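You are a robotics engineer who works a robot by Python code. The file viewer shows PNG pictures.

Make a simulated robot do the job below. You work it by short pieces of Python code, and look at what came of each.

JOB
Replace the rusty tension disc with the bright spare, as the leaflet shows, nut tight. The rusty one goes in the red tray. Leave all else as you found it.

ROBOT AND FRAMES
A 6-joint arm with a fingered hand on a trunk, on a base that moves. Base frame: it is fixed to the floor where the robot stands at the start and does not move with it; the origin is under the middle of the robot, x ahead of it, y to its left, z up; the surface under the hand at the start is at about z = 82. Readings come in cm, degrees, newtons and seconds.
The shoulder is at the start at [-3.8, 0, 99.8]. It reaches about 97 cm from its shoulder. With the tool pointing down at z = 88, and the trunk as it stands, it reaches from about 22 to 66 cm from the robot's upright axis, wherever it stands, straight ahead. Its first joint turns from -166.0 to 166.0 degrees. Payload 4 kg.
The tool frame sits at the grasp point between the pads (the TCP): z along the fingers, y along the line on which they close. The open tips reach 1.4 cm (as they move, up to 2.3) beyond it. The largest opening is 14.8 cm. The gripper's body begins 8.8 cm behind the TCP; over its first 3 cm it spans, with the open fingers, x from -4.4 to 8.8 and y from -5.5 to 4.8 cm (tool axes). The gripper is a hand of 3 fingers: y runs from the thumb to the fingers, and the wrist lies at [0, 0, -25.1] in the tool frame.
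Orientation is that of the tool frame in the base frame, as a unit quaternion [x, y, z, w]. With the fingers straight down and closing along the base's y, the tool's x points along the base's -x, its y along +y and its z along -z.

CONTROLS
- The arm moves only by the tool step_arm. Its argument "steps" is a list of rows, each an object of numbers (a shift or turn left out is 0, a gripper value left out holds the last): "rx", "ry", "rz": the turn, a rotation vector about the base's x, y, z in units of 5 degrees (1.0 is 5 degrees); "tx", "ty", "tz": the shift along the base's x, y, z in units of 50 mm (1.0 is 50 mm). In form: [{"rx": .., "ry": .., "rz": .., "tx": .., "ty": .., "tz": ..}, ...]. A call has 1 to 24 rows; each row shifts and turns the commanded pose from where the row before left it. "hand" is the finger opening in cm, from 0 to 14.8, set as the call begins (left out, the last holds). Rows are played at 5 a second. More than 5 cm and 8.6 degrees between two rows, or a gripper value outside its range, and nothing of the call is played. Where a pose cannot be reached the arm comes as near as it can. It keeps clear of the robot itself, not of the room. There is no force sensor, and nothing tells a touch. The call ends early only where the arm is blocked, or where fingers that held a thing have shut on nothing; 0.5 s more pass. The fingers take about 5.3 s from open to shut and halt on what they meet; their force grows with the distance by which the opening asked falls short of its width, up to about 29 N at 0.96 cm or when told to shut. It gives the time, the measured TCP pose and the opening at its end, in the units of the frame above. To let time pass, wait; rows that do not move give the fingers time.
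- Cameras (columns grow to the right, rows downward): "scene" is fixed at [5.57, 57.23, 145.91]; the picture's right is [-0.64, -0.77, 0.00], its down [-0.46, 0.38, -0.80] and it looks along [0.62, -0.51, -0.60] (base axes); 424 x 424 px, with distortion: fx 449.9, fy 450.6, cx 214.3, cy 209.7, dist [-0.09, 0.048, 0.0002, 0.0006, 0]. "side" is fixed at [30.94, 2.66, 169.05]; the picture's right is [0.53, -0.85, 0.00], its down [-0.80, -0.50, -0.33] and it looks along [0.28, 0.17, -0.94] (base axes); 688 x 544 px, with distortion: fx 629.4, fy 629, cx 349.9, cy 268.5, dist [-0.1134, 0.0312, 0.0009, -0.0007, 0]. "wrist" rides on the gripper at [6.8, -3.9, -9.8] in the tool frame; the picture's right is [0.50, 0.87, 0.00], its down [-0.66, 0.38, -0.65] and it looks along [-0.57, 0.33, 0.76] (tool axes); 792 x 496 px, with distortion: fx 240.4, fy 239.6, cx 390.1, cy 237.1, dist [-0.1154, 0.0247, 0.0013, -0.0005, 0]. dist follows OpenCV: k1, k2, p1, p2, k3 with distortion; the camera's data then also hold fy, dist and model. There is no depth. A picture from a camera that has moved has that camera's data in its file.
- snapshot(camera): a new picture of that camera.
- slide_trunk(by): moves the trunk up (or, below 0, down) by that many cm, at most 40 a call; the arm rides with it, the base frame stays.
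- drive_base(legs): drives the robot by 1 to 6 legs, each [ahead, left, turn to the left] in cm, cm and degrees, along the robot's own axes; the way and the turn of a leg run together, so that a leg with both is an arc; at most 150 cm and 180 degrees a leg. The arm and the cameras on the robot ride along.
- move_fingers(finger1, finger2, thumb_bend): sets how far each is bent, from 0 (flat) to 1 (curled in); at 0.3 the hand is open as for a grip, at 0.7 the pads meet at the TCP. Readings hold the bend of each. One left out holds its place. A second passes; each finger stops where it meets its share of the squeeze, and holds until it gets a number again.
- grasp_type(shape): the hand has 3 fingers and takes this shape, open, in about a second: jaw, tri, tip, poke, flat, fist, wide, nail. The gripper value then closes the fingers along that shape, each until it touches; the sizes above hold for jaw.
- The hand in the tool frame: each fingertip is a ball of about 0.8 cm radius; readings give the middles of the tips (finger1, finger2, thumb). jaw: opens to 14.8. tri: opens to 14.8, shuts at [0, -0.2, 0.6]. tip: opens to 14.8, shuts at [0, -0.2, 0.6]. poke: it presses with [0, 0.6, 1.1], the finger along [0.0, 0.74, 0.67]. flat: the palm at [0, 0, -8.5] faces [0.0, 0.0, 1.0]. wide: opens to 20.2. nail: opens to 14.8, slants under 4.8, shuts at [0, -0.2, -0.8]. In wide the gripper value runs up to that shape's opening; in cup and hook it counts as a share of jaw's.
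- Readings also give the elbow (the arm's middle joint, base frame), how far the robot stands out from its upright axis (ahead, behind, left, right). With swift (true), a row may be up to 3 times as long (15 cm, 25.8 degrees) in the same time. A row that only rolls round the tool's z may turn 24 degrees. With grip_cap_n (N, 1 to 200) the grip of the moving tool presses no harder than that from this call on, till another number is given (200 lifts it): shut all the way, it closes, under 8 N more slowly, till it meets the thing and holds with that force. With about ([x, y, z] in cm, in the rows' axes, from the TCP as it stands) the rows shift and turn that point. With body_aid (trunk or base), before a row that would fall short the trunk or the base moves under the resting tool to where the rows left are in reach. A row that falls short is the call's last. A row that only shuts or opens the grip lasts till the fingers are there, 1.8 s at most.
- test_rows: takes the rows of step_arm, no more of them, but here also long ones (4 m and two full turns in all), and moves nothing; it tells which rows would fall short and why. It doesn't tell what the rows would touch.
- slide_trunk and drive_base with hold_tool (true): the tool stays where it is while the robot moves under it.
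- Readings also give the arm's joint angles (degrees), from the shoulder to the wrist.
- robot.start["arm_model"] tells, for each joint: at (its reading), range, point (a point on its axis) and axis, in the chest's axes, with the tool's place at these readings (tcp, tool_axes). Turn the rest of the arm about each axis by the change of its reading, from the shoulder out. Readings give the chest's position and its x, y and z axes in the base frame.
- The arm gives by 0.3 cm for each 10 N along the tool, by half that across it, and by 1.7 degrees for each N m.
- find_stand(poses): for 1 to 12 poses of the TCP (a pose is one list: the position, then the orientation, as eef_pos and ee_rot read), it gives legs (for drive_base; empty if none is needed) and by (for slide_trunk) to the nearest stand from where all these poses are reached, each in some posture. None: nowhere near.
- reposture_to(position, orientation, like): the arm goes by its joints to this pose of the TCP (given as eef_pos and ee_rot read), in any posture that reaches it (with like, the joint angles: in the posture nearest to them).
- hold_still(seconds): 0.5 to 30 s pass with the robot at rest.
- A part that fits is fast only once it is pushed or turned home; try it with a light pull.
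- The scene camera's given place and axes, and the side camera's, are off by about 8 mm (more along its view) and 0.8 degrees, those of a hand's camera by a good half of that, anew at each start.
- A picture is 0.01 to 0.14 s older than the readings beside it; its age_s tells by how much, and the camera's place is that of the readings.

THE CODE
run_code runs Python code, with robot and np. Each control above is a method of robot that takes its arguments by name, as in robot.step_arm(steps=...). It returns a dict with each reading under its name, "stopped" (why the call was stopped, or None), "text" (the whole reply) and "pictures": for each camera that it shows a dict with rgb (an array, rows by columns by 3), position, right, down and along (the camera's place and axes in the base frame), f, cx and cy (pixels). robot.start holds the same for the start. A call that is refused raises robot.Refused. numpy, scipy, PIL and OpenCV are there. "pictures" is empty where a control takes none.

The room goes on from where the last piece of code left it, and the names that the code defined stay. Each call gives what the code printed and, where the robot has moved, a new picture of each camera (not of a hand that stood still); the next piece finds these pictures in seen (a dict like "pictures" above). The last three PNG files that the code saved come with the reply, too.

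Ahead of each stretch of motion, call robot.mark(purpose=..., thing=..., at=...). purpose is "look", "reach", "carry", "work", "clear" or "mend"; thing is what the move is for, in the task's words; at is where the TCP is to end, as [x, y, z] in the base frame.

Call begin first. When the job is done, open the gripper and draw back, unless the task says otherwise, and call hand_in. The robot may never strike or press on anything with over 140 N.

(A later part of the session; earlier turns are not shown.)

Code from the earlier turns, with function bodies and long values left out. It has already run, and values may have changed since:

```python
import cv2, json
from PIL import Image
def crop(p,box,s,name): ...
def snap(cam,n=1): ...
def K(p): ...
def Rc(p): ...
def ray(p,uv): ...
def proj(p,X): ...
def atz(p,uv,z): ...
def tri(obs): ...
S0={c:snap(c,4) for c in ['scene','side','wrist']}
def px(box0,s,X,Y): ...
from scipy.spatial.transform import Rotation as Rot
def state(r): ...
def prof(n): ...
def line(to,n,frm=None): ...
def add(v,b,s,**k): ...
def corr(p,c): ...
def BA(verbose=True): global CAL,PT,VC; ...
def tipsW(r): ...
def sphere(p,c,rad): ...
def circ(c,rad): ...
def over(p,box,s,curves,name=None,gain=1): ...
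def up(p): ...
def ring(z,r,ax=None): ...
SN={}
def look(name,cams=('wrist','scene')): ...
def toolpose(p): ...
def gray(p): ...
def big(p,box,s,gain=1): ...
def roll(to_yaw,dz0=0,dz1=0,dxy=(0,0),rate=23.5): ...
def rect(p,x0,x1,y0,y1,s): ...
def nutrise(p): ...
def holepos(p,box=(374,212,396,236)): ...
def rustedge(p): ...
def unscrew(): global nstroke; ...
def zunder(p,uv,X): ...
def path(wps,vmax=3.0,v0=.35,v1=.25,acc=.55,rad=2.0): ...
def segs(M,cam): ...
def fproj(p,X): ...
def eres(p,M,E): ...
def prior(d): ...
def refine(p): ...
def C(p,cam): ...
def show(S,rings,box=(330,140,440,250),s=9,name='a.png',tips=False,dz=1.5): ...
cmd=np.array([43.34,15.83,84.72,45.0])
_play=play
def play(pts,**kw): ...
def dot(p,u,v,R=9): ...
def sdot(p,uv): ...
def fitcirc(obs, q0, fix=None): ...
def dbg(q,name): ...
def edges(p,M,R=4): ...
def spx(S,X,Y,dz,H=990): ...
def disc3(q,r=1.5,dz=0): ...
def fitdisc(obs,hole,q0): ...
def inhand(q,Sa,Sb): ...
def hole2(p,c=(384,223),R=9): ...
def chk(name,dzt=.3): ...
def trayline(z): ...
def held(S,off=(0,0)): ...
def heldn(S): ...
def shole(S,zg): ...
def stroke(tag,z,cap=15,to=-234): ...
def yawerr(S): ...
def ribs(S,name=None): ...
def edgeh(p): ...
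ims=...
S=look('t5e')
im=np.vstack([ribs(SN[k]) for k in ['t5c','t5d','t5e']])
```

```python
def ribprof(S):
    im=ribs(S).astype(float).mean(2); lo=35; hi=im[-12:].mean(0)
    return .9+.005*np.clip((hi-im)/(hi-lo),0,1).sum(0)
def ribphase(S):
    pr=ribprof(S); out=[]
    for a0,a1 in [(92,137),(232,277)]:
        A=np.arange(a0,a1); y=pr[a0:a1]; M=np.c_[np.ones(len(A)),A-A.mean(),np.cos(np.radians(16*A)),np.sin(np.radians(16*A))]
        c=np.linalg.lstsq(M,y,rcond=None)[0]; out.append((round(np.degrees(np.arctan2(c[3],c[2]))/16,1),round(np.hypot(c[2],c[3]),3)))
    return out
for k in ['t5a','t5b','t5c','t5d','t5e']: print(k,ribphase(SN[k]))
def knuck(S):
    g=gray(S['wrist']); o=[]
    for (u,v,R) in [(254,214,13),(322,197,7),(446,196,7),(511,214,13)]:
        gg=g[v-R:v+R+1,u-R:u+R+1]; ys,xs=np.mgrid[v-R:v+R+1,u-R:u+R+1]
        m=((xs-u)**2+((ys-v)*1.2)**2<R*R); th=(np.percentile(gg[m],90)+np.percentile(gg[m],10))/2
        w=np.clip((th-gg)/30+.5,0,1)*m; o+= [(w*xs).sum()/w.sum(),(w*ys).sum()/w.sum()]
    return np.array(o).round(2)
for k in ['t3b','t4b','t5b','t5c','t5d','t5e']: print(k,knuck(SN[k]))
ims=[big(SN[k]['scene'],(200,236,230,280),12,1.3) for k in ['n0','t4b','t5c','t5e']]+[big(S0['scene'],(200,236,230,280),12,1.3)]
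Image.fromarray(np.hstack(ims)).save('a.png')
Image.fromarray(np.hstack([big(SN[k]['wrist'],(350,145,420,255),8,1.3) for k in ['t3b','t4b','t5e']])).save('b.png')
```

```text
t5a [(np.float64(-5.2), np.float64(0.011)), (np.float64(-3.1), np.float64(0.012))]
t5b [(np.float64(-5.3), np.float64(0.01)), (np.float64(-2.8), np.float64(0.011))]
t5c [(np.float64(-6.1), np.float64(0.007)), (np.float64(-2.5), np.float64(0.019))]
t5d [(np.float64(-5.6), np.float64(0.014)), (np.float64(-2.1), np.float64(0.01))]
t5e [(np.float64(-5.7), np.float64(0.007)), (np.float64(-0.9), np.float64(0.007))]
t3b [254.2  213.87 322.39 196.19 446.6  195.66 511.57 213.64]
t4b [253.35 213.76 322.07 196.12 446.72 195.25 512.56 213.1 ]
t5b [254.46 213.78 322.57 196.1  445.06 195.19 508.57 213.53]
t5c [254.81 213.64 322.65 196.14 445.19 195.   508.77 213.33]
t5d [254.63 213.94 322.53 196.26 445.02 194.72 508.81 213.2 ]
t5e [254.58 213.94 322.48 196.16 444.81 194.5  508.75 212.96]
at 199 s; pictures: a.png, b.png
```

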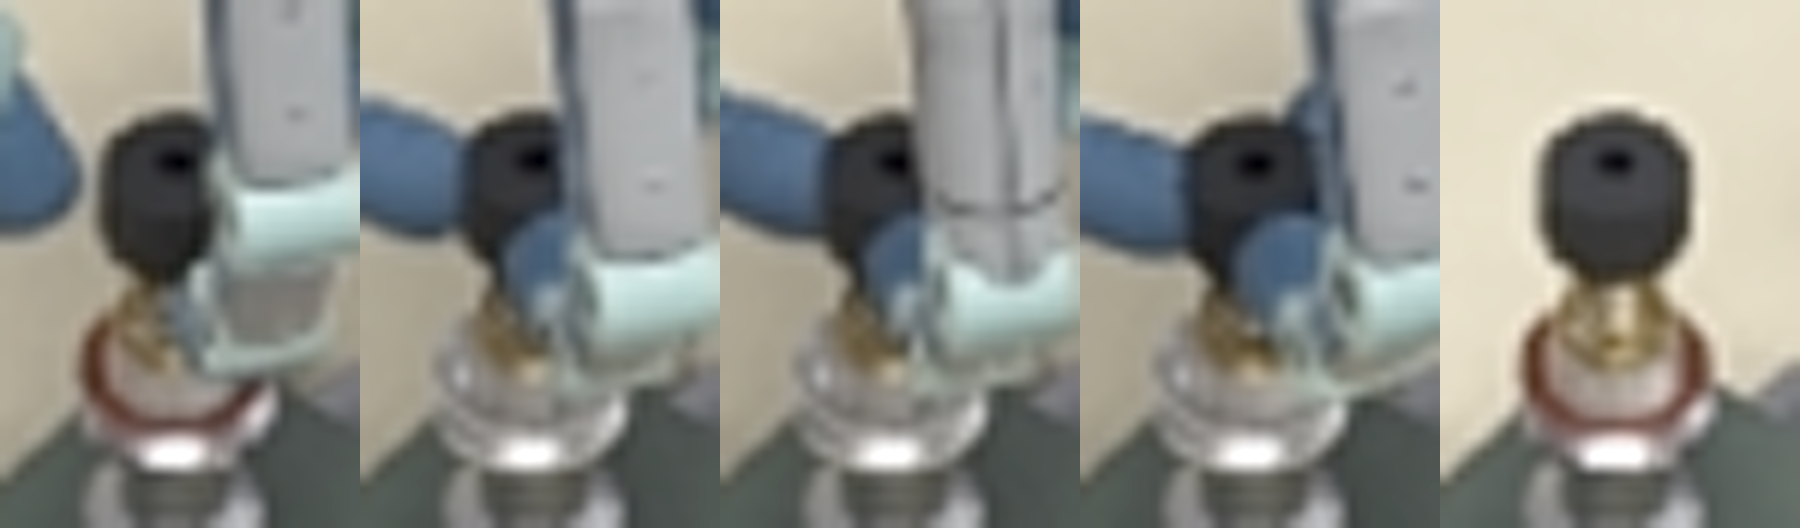

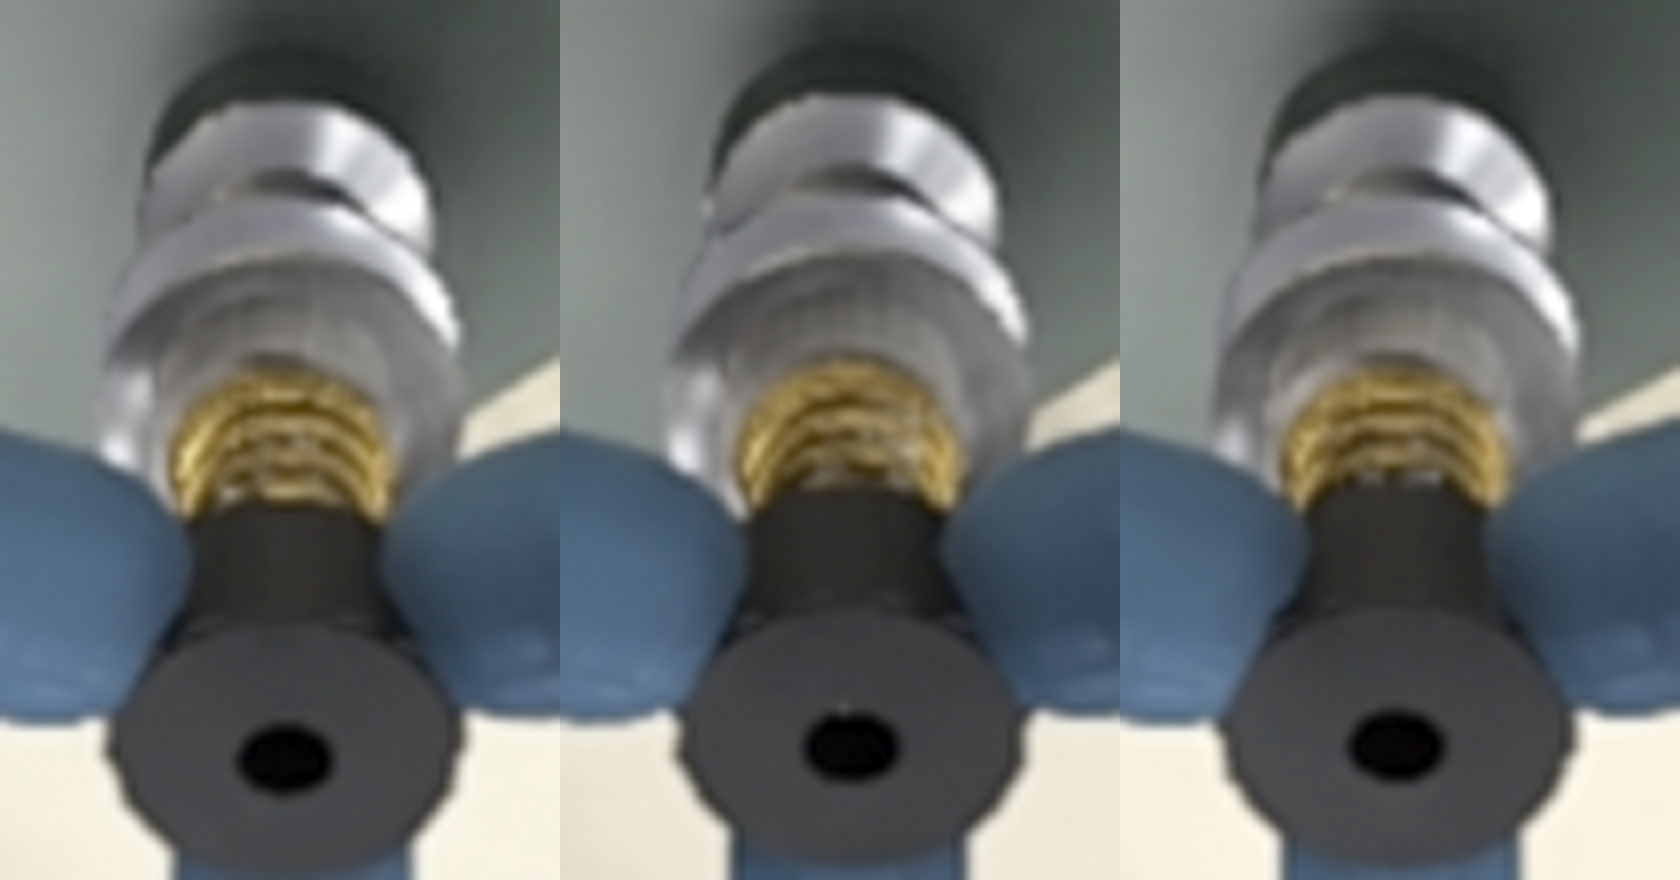

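```python
def regis(Sa,Sb):
    # relative camera motion from tracked background points
    a=cv2.cvtColor(Sa['wrist']['rgb'],cv2.COLOR_RGB2GRAY); b=cv2.cvtColor(Sb['wrist']['rgb'],cv2.COLOR_RGB2GRAY)
    m=np.full(a.shape,255,np.uint8); m[140:,190:580]=0; m[370:,140:620]=0
    p0=cv2.goodFeaturesToTrack(a,600,.01,5,mask=m); p1,st,er=cv2.calcOpticalFlowPyrLK(a,b,p0,None,winSize=(15,15),criteria=(3,50,1e-4))
    ok=(st[:,0]==1)&(er[:,0]<np.percentile(er,85)); p0=p0[ok,0]; p1=p1[ok,0]; q=Sa['wr']
    X=[]
    for uv in p0:
        P_=atz(q,uv,82.5); 
        if not(38<P_[0]<85 and -10<P_[1]<90): o,d=ray(q,uv); P_=o+d*150
        X.append(P_)
    X=np.array(X); t=q['tcp']
    from scipy.optimize import least_squares
    def f(v): return (proj(q,Rot.from_rotvec(v[:3],degrees=True).inv().apply(X-t-v[3:])+t)-proj(q,X)-(p1-p0)).ravel()
    s=least_squares(f,np.zeros(6),loss='soft_l1',f_scale=.1,diff_step=None,x_scale=1.0)
    return s.x.round(3),np.median(abs(s.fun)).round(3),len(X)
play([cmd.copy()],hand=3.1)
S=look('t5f'); print(holepos(S['wrist'],(374,224,396,248)),S['wr']['tcp'],yawerr(S)); shole(S,92.2); nutrise(S['scene']); print(edgeh(S['scene']),edgeh(S['scene']).mean())
print(regis(SN['t5e'],S)); print(ribphase(S))
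Image.fromarray(np.hstack([big(SN['t5e']['wrist'],(335,165,435,285),8,1.6),big(S['wrist'],(335,165,435,285),8,1.6)])).save('a.png')
im=np.vstack([ribs(SN[k]) for k in ['t5a','t5e','t5f']]); Image.fromarray(cv2.resize(im,None,fx=4,fy=3,interpolation=cv2.INTER_CUBIC)).save('b.png')
```

```text
t 200.2 stop None cmd [  52.24   18.29   90.59 -229.  ] pos [52.19, 18.22, 90.65] roterr [0.152 0.057 0.074] gap 3.14 
 tips [[2.0, 1.19, -0.86], [-2.13, 1.17, -0.81], [0.02, -2.4, -0.76]] bend [0.67, 0.66, 0.55] j [-19.4, 27.1, 0.0, 77.2, -4.2, 65.0, 159.8]
[385.066 237.157] [52.185 18.187 90.696] [ 0.005 -0.163  0.125]
scene hole [214.164 249.26 ] du -0.13 z on axis 92.056
scene cols [169. 165. 163. 164. 170. 117.  39.  30.  28.  13.  21.  34.] [167. 165. 162. 162. 167. 101.  35.  30.  23.   2.  14.  32.]
[4.641 4.178 4.902 4.649 4.473 4.492] 4.555884059805163
(array([-0.001, -0.055, -0.636,  0.135, -0.019,  0.196]), np.float64(0.23), 352)
[(np.float64(-5.8), np.float64(0.011)), (np.float64(-4.7), np.float64(0.011))]
at 200 s; pictures: scene, wrist, side, a.png, b.png
```

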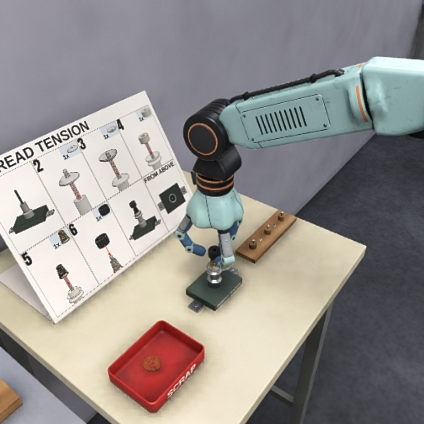

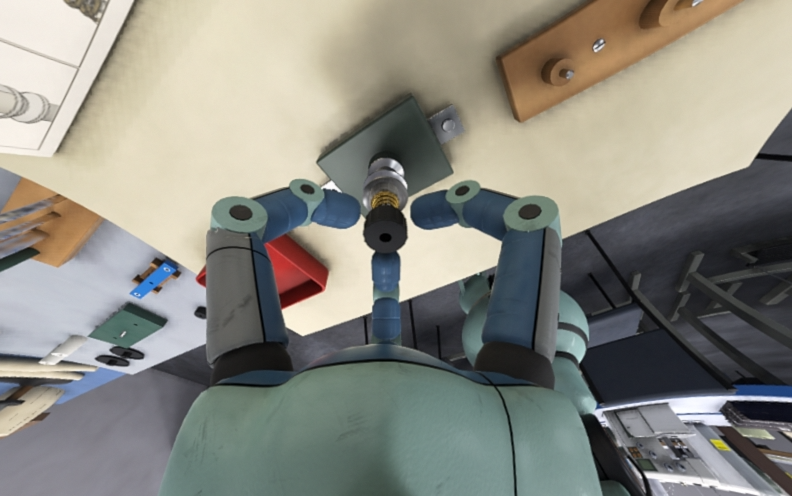

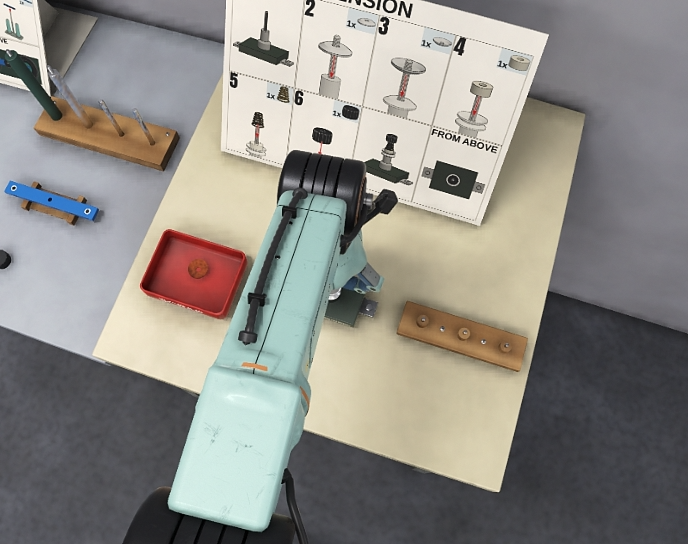

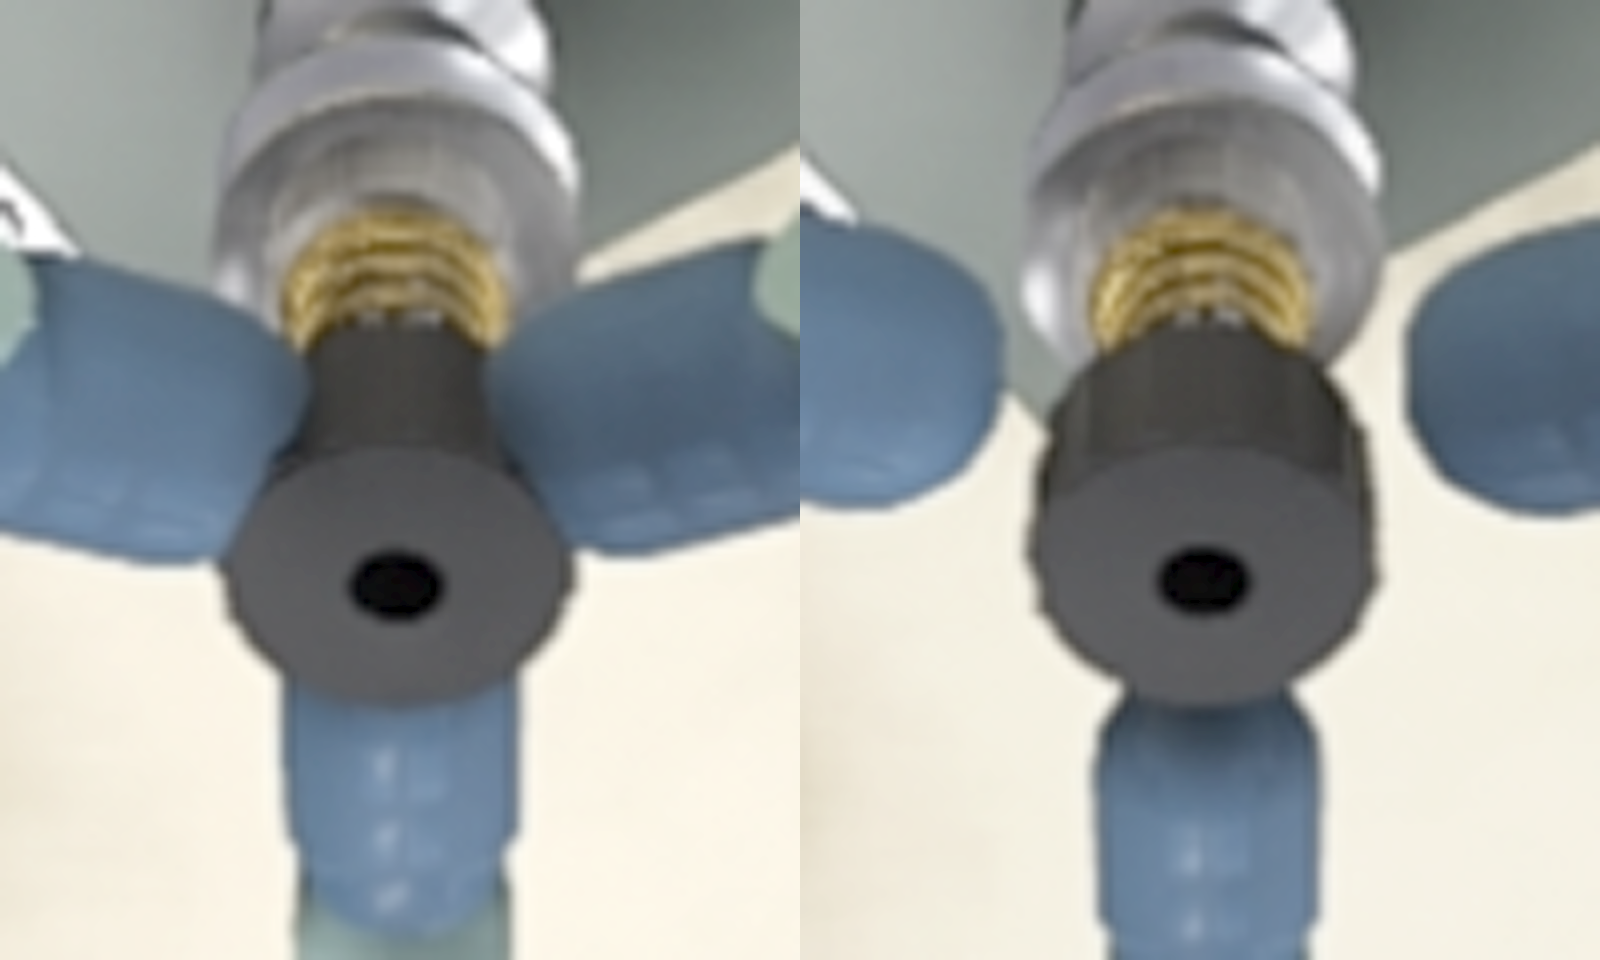

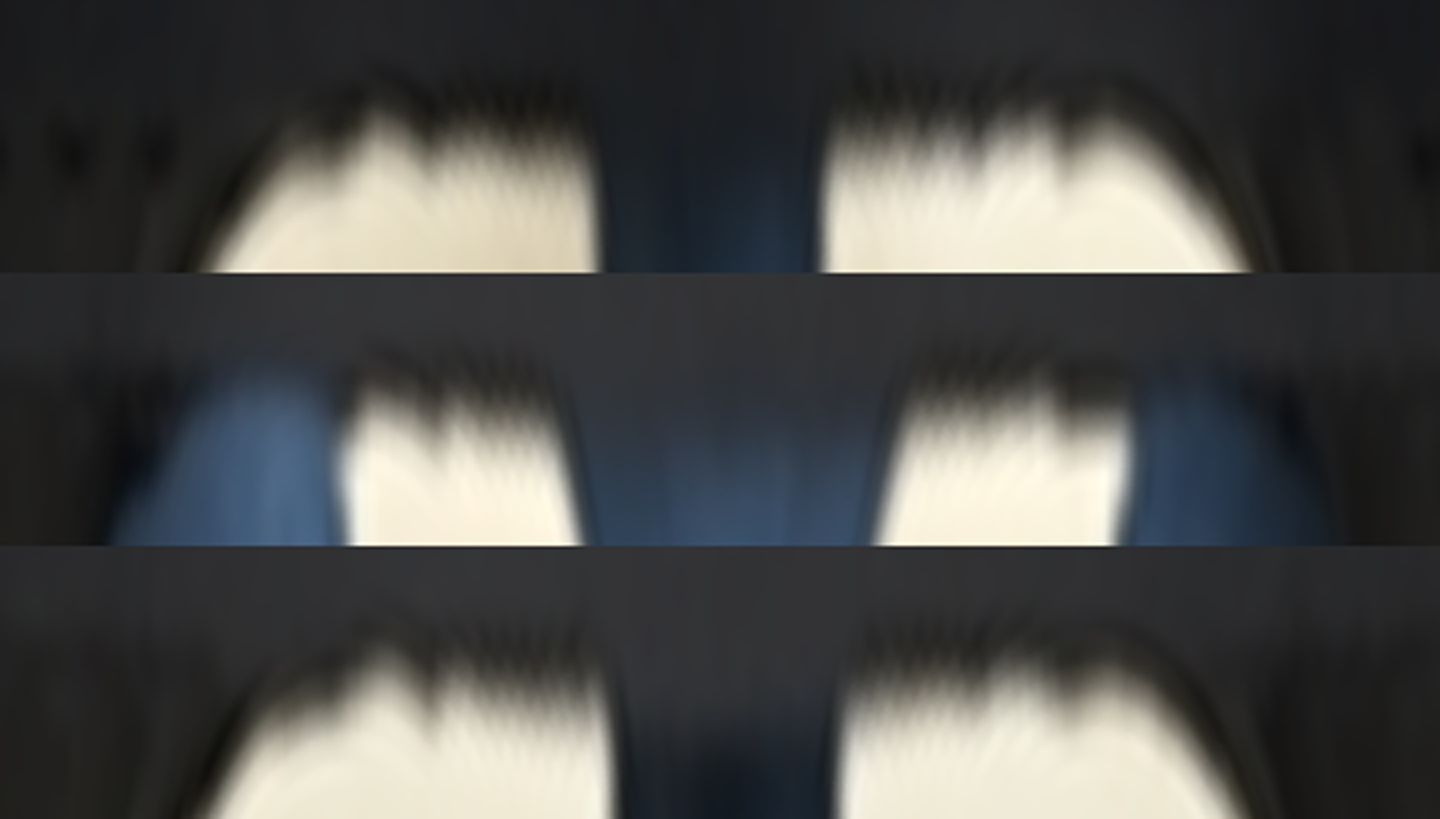

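```python
play(roll(11,dz0=0,dz1=-.03))
a=look('t6a'); print('hole open',holepos(a['wrist'],(374,224,396,248)),a['wr']['tcp'],yawerr(a),ribphase(a),edgeh(a['scene']).mean())
r=_play([cmd.copy()]+[cmd+[0,0,0,-79*s] for s in prof(8)],hand=0,grip_cap_n=200)
S=look('t6b'); print(holepos(S['wrist'],(374,224,396,248)),S['wr']['tcp'],yawerr(S),ribphase(S),knuck(S)); shole(S,92.2); nutrise(S['scene'])
Image.fromarray(np.hstack([big(a['wrist'],(335,165,435,285),8,1.6),big(S['wrist'],(335,165,435,285),8,1.6)])).save('a.png')
im=np.vstack([ribs(SN[k]) for k in ['t6a','t6b']]); Image.fromarray(cv2.resize(im,None,fx=4,fy=3,interpolation=cv2.INTER_CUBIC)).save('b.png')
Image.fromarray(np.hstack([big(SN[k]['scene'],(200,236,230,280),12,1.3) for k in ['t5b','t5d','t6a','t6b']]+[big(S0['scene'],(200,236,230,280),12,1.3)])).save('c.png')
```

```text
t 203.1 stop None cmd [52.24 18.29 90.56 11.  ] pos [52.14, 18.24, 90.63] roterr [ 0.125 -0.103  0.25 ] gap 3.17 
 tips [[2.0, 1.19, -0.86], [-2.04, 1.14, -0.81], [0.02, -2.4, -0.76]] bend [0.67, 0.66, 0.55] j [-19.4, 26.9, 0.0, 77.6, -4.0, 64.7, -80.5]
hole open [383.241 237.35 ] [52.097 18.261 90.687] [0.169 0.011 0.297] [(np.float64(2.9), np.float64(0.012)), (np.float64(3.1), np.float64(0.017))] 4.550955386425667
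t 206.3 stop None cmd [ 52.24  18.29  90.56 -68.  ] pos [52.18, 18.34, 90.67] roterr [ 0.     0.    -0.079] gap 1.76 
 tips [[1.45, 0.81, -0.87], [-1.37, 0.77, -0.91], [-0.03, -1.7, -0.88]] bend [0.72, 0.71, 0.58] j [-19.5, 27.1, 0.0, 77.4, -4.1, 64.8, -0.9]
[383.618 238.565] [52.039 18.297 90.663] [ 0.439 -0.3    0.063] [(np.float64(1.4), np.float64(0.013)), (np.float64(2.3), np.float64(0.02))] [253.38 213.61 322.19 195.97 445.75 195.51 510.44 213.39]
scene hole [214.154 249.333] du -0.14 z on axis 92.039
scene cols [93. 60. 43. 53. 73. 69. 36. 32. 28. 13. 20. 36.] [103.  80.  51.  41.  58.  72.  43.  32.  24.   1.  11.  35.]
at 206 s; pictures: scene, wrist, side, a.png, b.png, c.png
```

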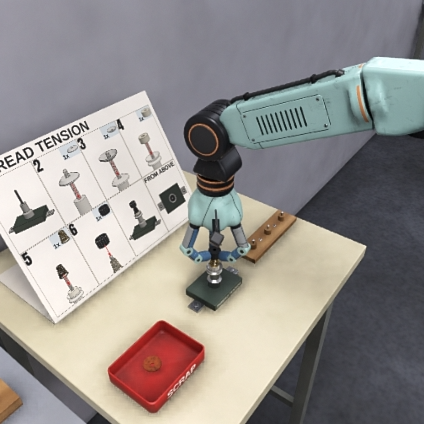

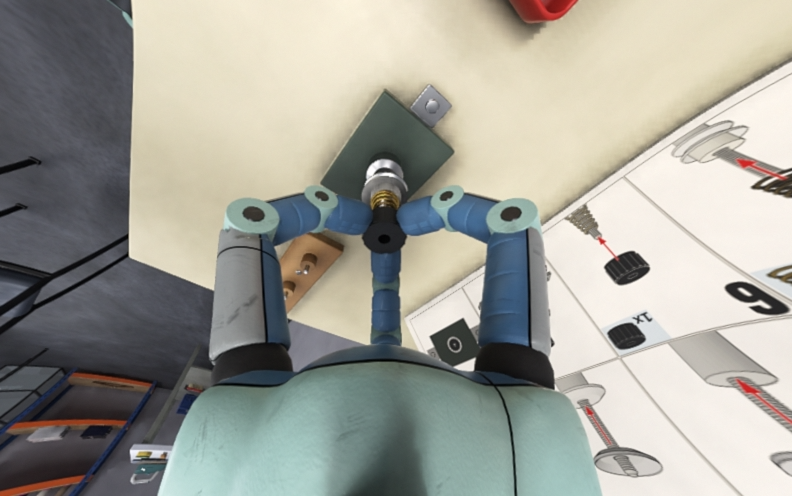

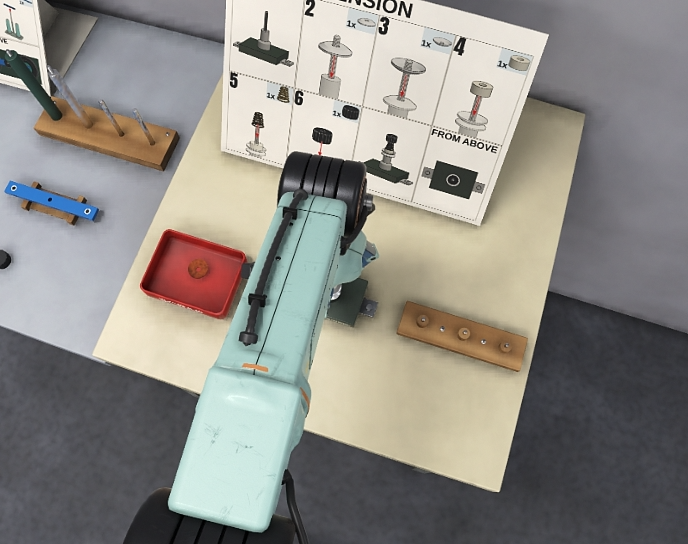

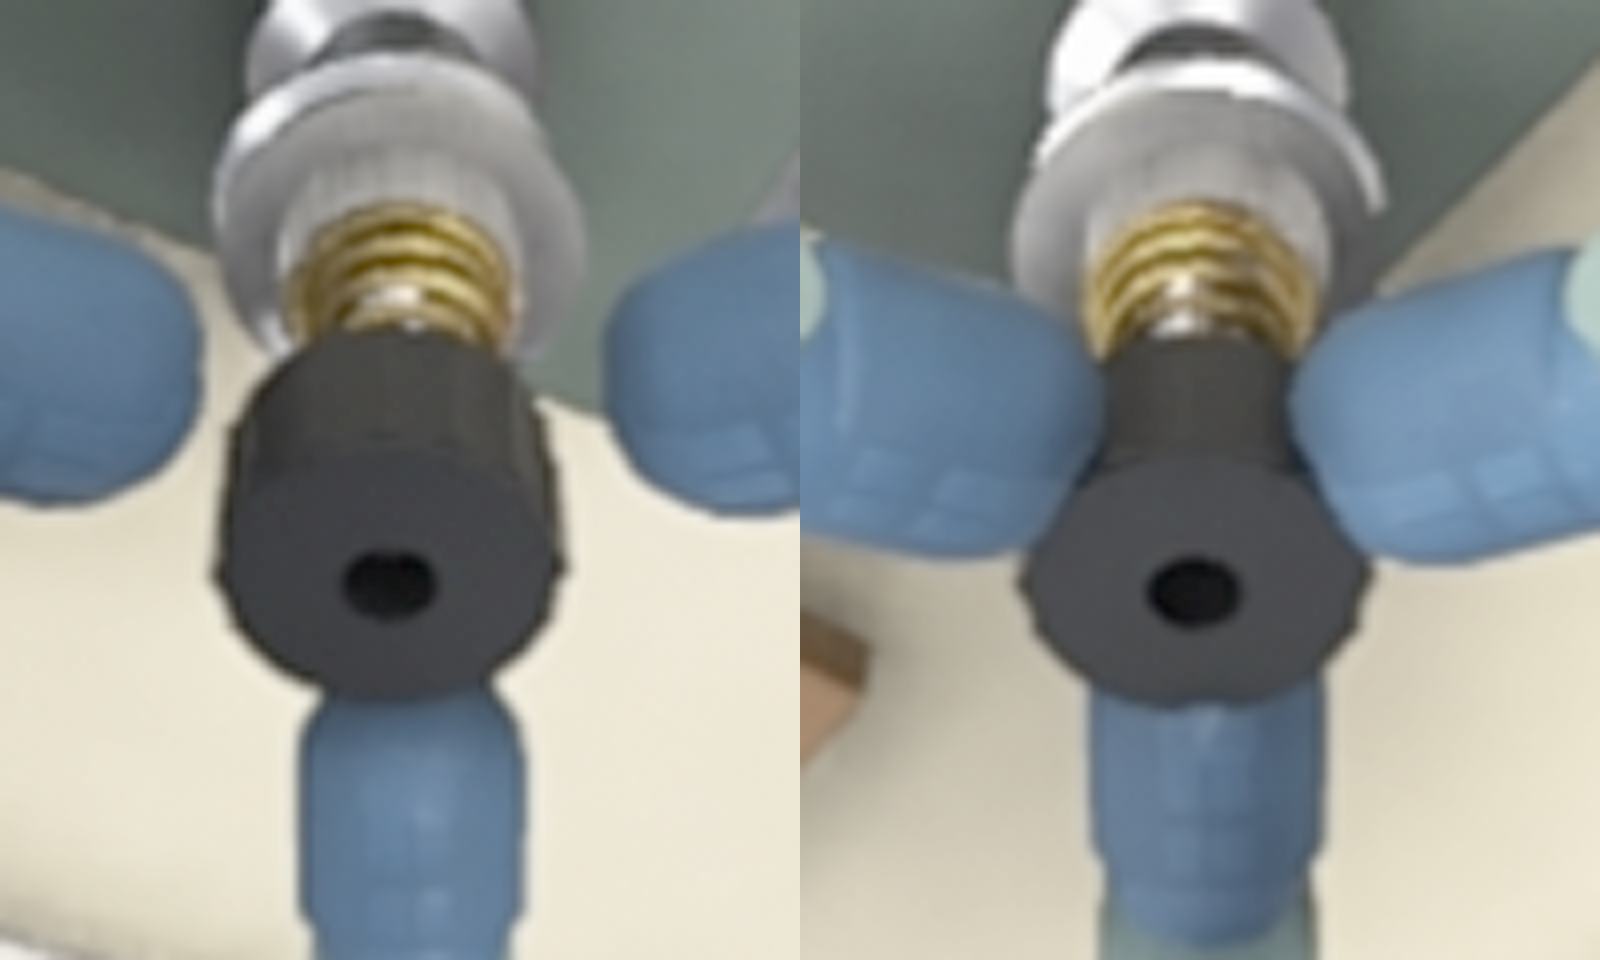

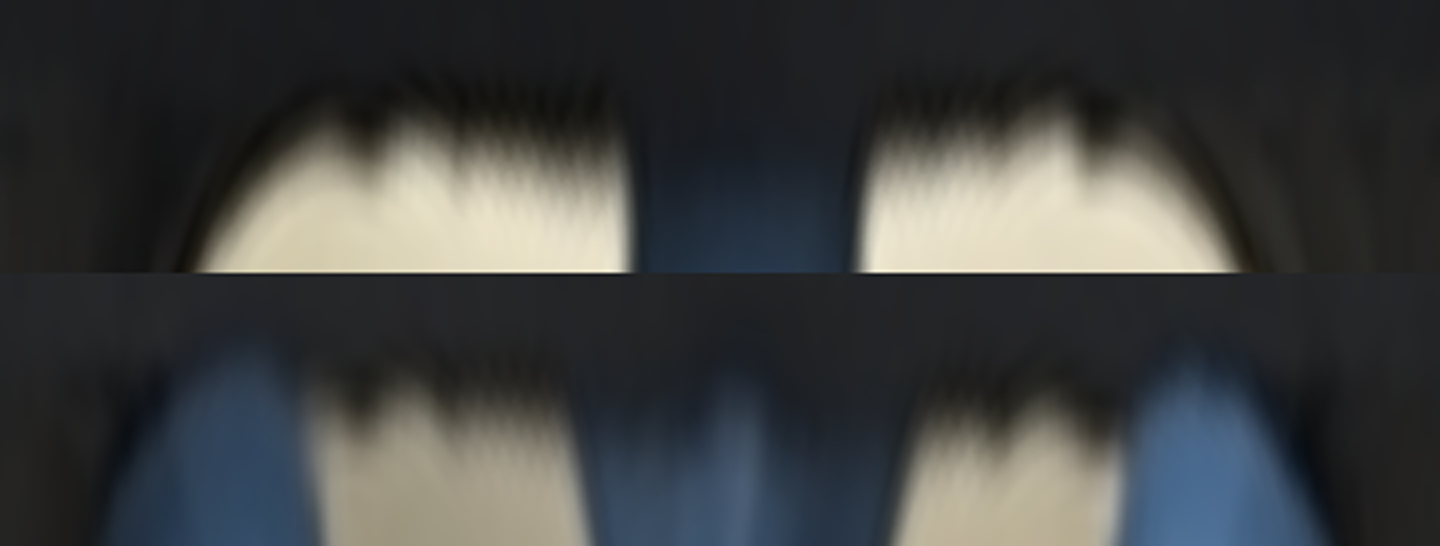

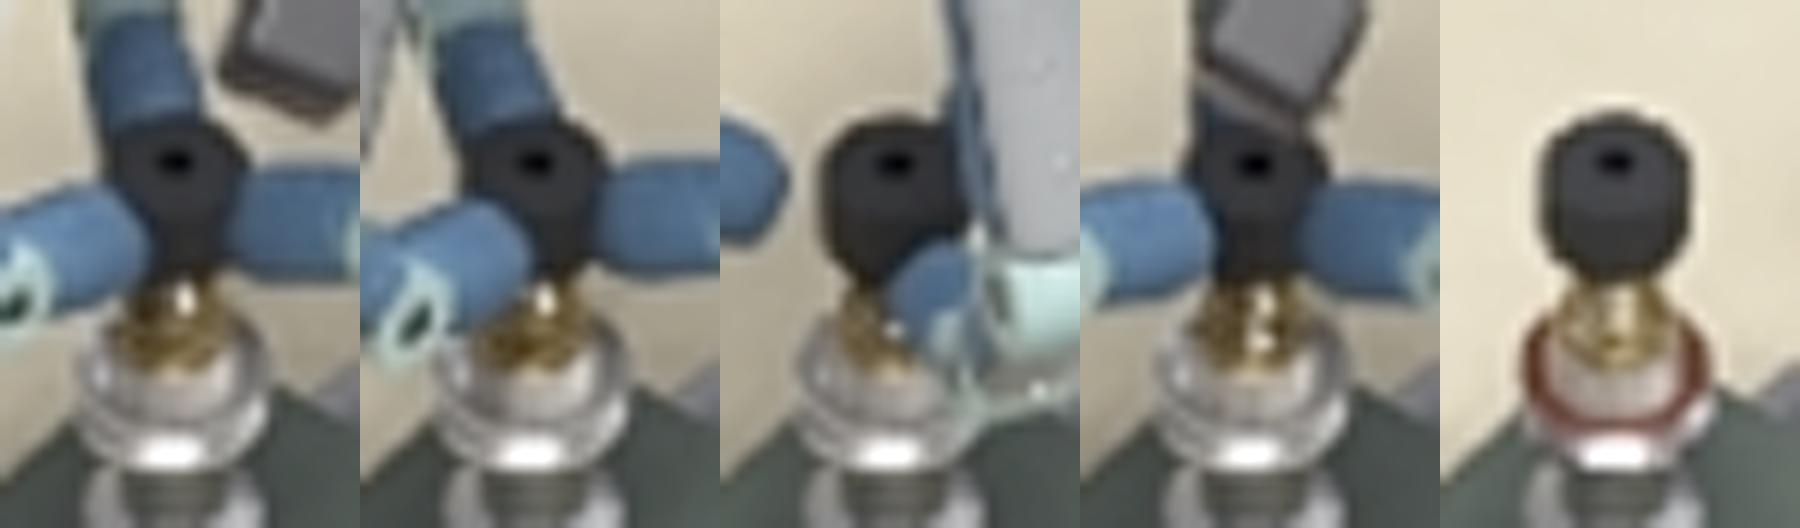

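```python
r=_play(roll(-234,dz0=-.02,dz1=-.02,rate=16))
S=look('t6c'); print(holepos(S['wrist'],(374,224,396,248)),S['wr']['tcp'],yawerr(S),ribphase(S),knuck(S)); shole(S,92.1); nutrise(S['scene']); print(edgeh(S['scene']),edgeh(S['scene']).mean())
Image.fromarray(np.hstack([big(SN['t6b']['wrist'],(335,165,435,285),8,1.6),big(S['wrist'],(335,165,435,285),8,1.6)])).save('a.png')
im=np.vstack([ribs(SN[k]) for k in ['t6a','t6b','t6c']]); Image.fromarray(cv2.resize(im,None,fx=4,fy=3,interpolation=cv2.INTER_CUBIC)).save('b.png')
Image.fromarray(np.hstack([big(SN[k]['scene'],(200,236,230,280),12,1.3) for k in ['t4b','t5e','t6a','t6c']]+[big(S0['scene'],(200,236,230,280),12,1.3)])).save('c.png')
```

```text
t 209.1 stop None cmd [  52.24   18.29   90.52 -234.  ] pos [52.18, 18.29, 90.59] roterr [0.052 0.102 0.511] gap 1.57 
 tips [[1.56, 0.58, -0.83], [-0.96, 1.33, -0.87], [-0.01, -1.59, -0.85]] bend [0.71, 0.72, 0.59] j [-19.5, 27.2, 0.0, 77.3, -4.1, 65.1, 164.4]
[386.517 235.215] [52.205 18.317 90.649] [0.01  0.059 0.363] [(np.float64(4.8), np.float64(0.016)), (np.float64(-0.1), np.float64(0.078))] [254.1  213.89 322.35 196.17 445.36 193.35 511.12 210.58]
scene hole [214.136 249.42 ] du -0.16 z on axis 92.017
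scene cols [171. 167. 165. 166. 169. 146.  46.  28.  30.  14.  19.  34.] [171. 168. 166. 167. 172. 145.  48.  29.  26.   2.   6.  31.]
[4.838 4.439 5.134 4.91  4.91  4.632] 4.810708863655207
at 209 s; pictures: scene, wrist, side, a.png, b.png, c.png
```

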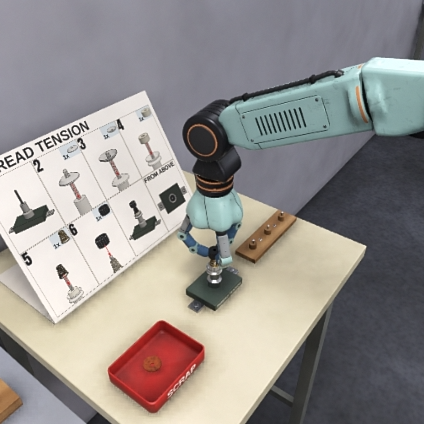

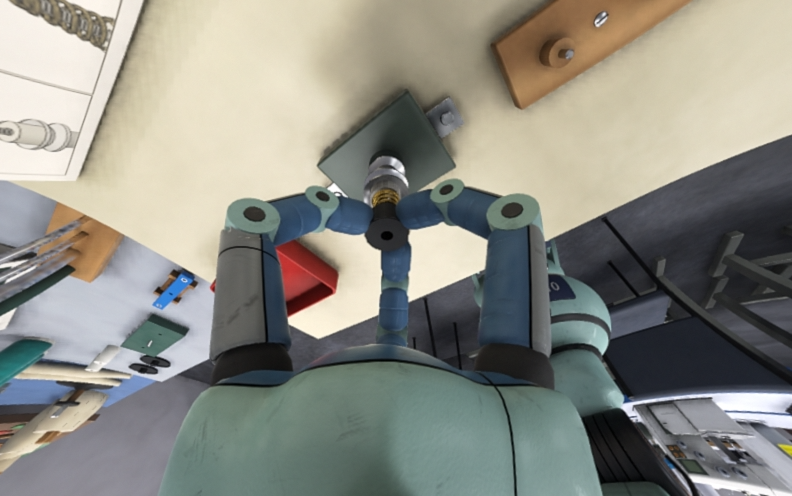

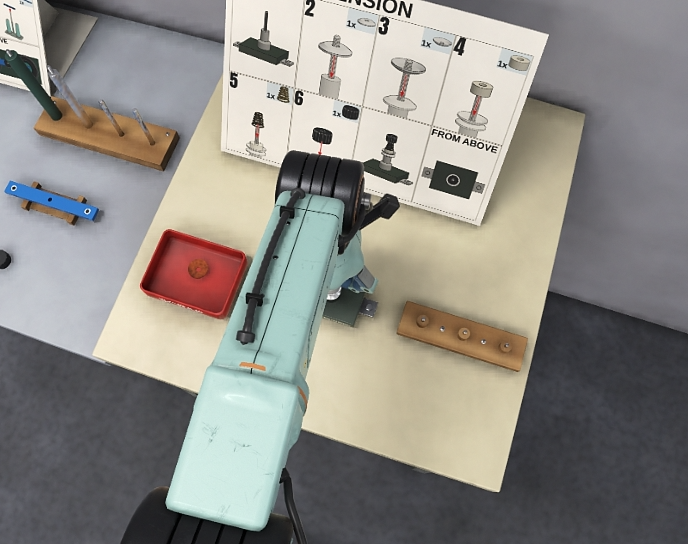

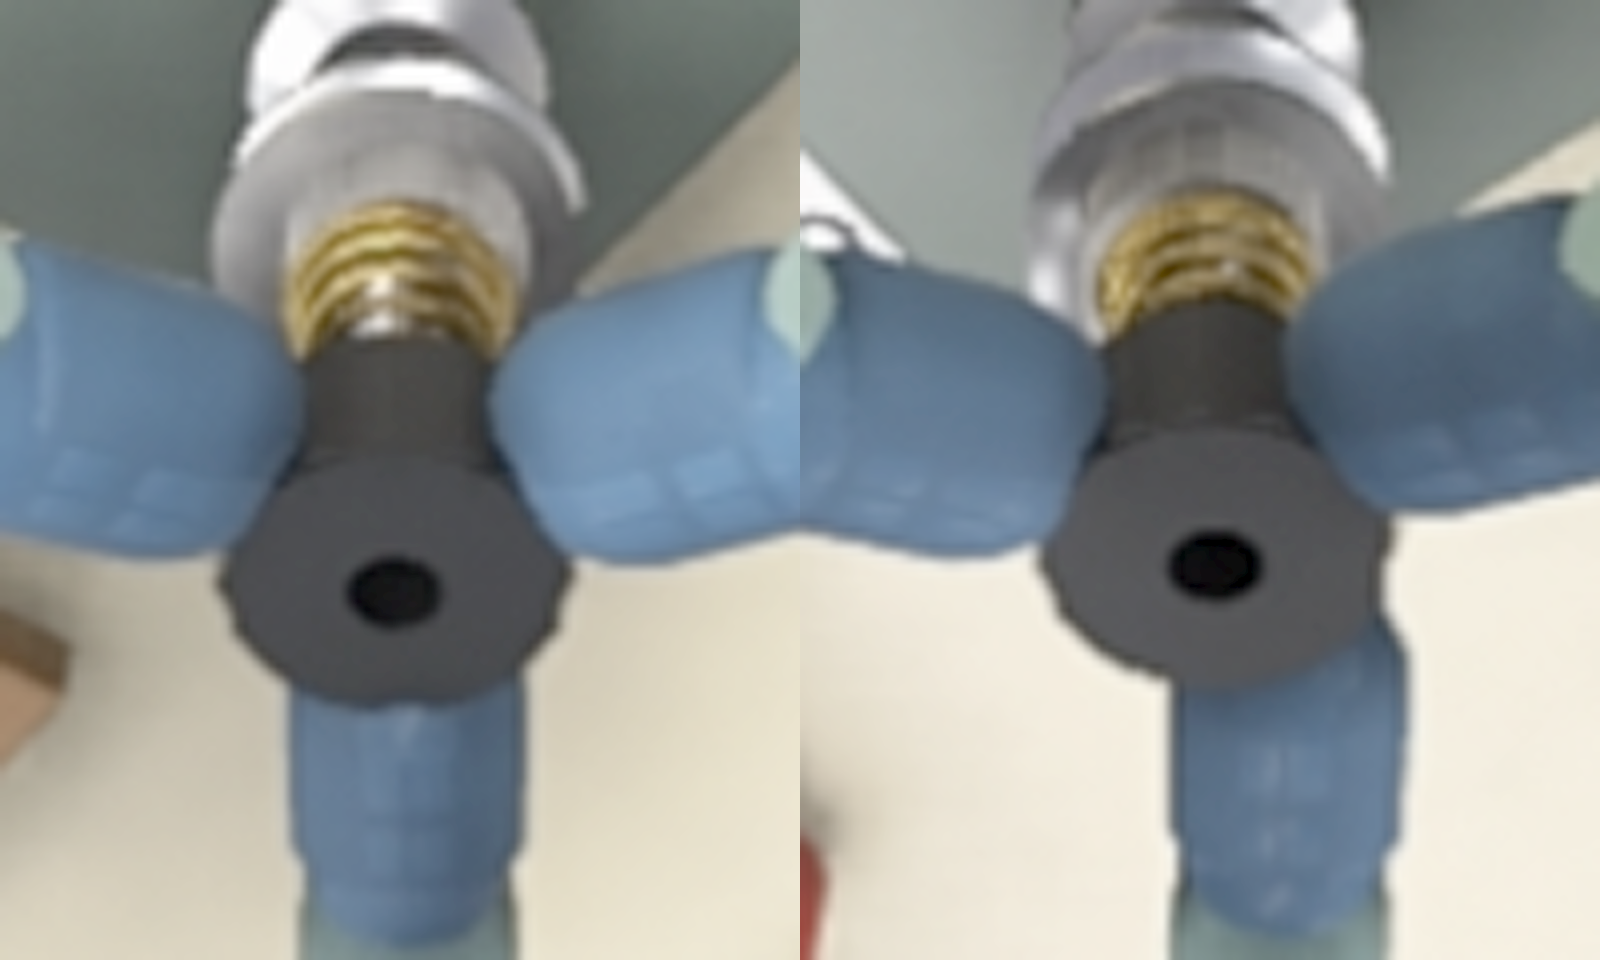

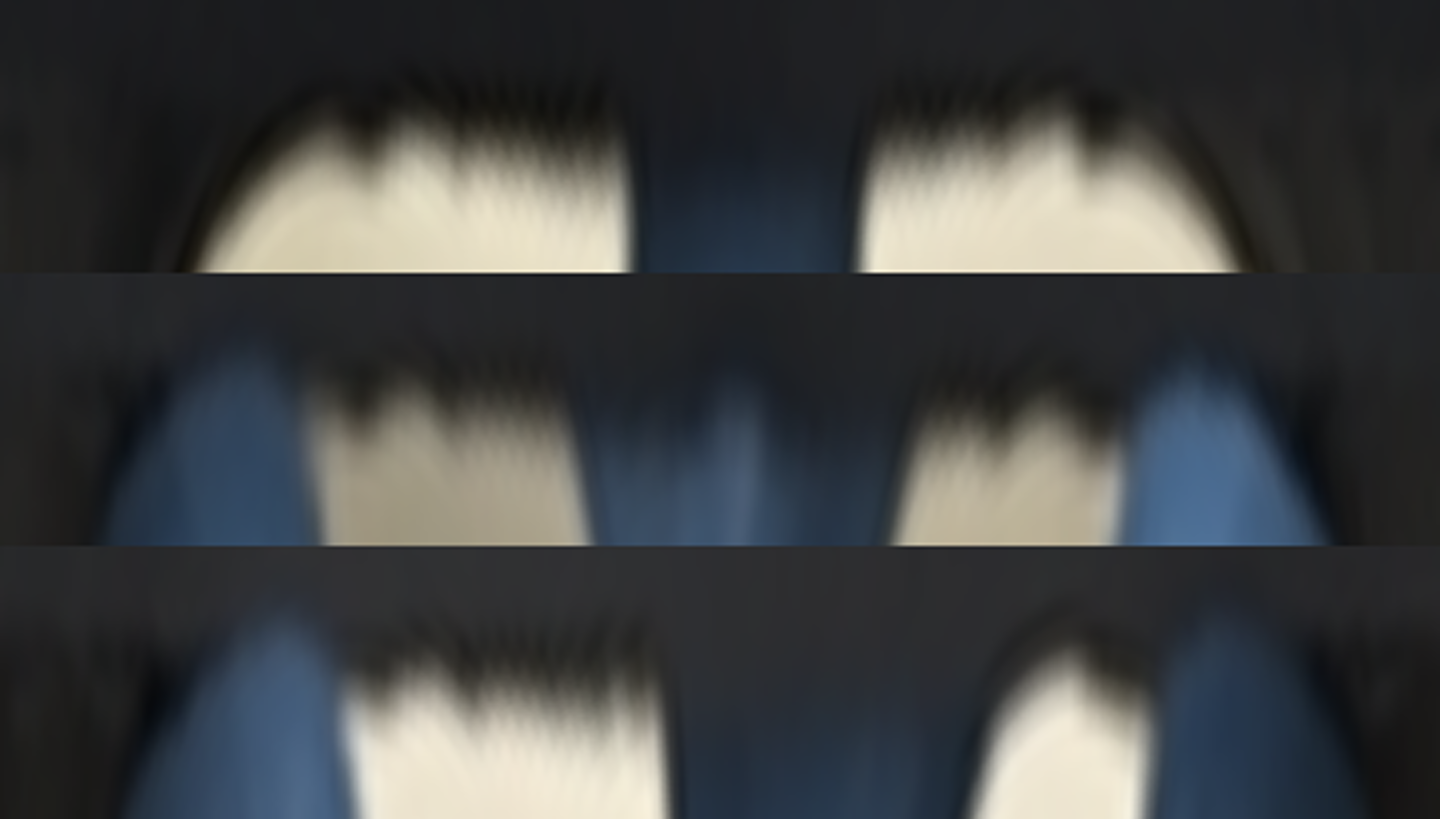

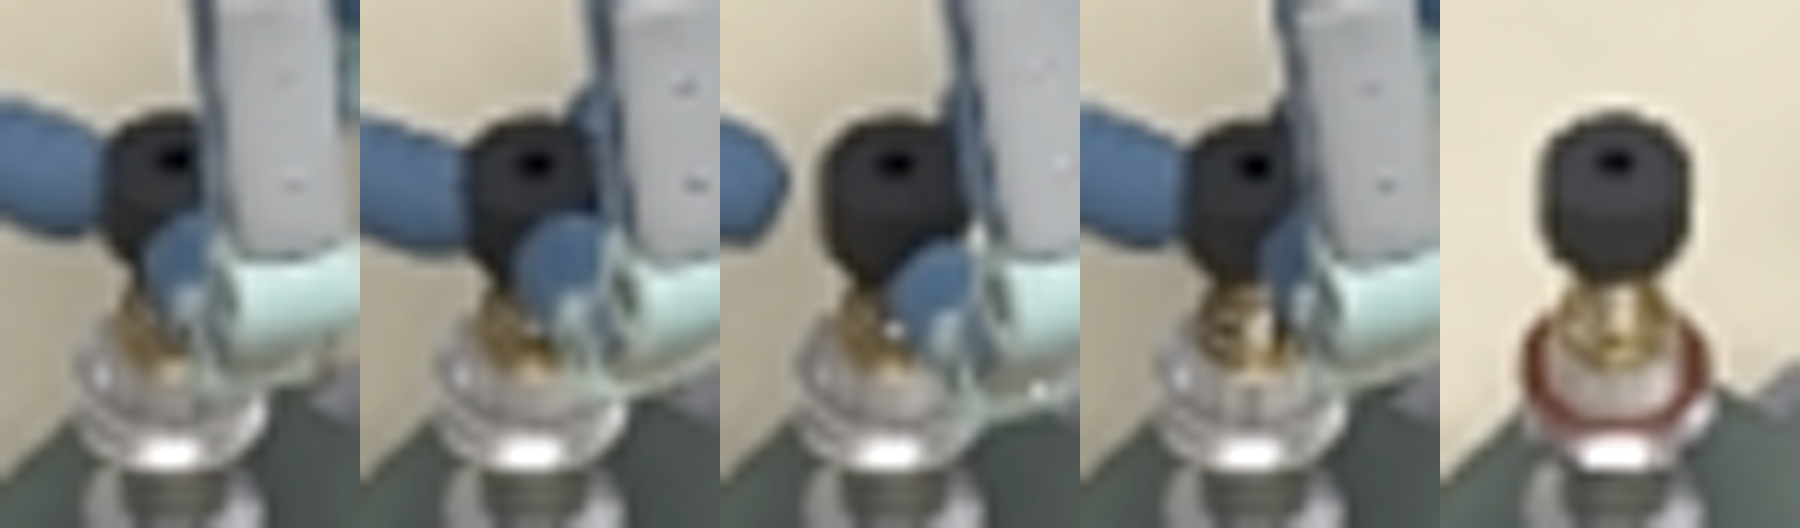

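```python
play([cmd.copy()]+roll(-160,dz0=0,dz1=-.03,rate=20),hand=3.1)
a=look('t7a'); print('hole open',holepos(a['wrist'],(374,224,396,248)),a['wr']['tcp'],yawerr(a),ribphase(a)); shole(a,92.1)
def basephase(S): 
    p=ribphase(S); return [round(float((x[0]+S['cmd'][3])%22.5),1) for x in p]
for k in ['t5f','t6a','t6b','t6c','t7a']: print(k,basephase(SN[k]))
r=_play([cmd.copy()]+[cmd+[0,0,0,-56*s] for s in prof(8)],hand=0,grip_cap_n=200)
S=look('t7b'); print(holepos(S['wrist'],(374,224,396,248)),S['wr']['tcp'],yawerr(S),ribphase(S),basephase(S),knuck(S)); shole(S,92.1); nutrise(S['scene']); print(edgeh(S['scene']),edgeh(S['scene']).mean())
Image.fromarray(np.hstack([big(a['wrist'],(335,165,435,285),8,1.6),big(S['wrist'],(335,165,435,285),8,1.6)])).save('a.png')
im=np.vstack([ribs(SN[k]) for k in ['t7a','t7b']]); Image.fromarray(cv2.resize(im,None,fx=4,fy=3,interpolation=cv2.INTER_CUBIC)).save('b.png')
```

```text
t 211.3 stop None cmd [  52.24   18.29   90.49 -160.  ] pos [52.34, 18.34, 90.67] roterr [-0.206 -0.153  0.149] gap 3.17 
 tips [[2.05, 1.19, -0.91], [-2.07, 1.15, -0.8], [-0.07, -2.45, -0.75]] bend [0.66, 0.66, 0.55] j [-19.6, 27.1, 0.0, 77.3, -4.5, 64.8, 91.1]
hole open [385.262 239.018] [52.18  18.279 90.537] [-0.177 -0.329 -0.248] [(np.float64(-1.2), np.float64(0.008)), (np.float64(2.6), np.float64(0.009))]
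scene hole [214.118 249.395] du -0.17 z on axis 92.023
t5f [12.7, 13.8]
t6a [13.9, 14.1]
t6b [0.9, 1.8]
t6c [18.3, 13.4]
t7a [18.8, 0.1]
t 214.4 stop None cmd [  52.24   18.29   90.49 -216.  ] pos [52.39, 18.34, 90.32] roterr [-0.112  0.398  0.109] gap 1.55 
 tips [[1.4, 0.16, -0.99], [-1.08, 1.19, -0.95], [-0.01, -1.49, -0.99]] bend [0.73, 0.72, 0.59] j [-19.4, 27.6, 0.0, 76.8, -4.1, 65.3, 146.7]
[385.168 239.102] [52.279 18.242 90.364] [0.002 0.182 0.259] [(np.float64(8.6), np.float64(0.006)), (np.float64(-2.1), np.float64(0.054))] [17.6, 6.9] [255.17 213.99 323.32 197.13 447.51 197.34 506.06 209.8 ]
scene hole [214.12 249.39] du -0.17 z on axis 92.024
scene cols [53. 40. 47. 55. 61. 55. 29. 26. 25. 11. 15. 27.] [44. 50. 52. 58. 63. 58. 29. 26. 22.  2.  4. 24.]
[1.865 1.141 3.952 4.462 5.    5.   ] 3.5700573519096674
at 214 s; pictures: scene, wrist, side, a.png, b.png
```

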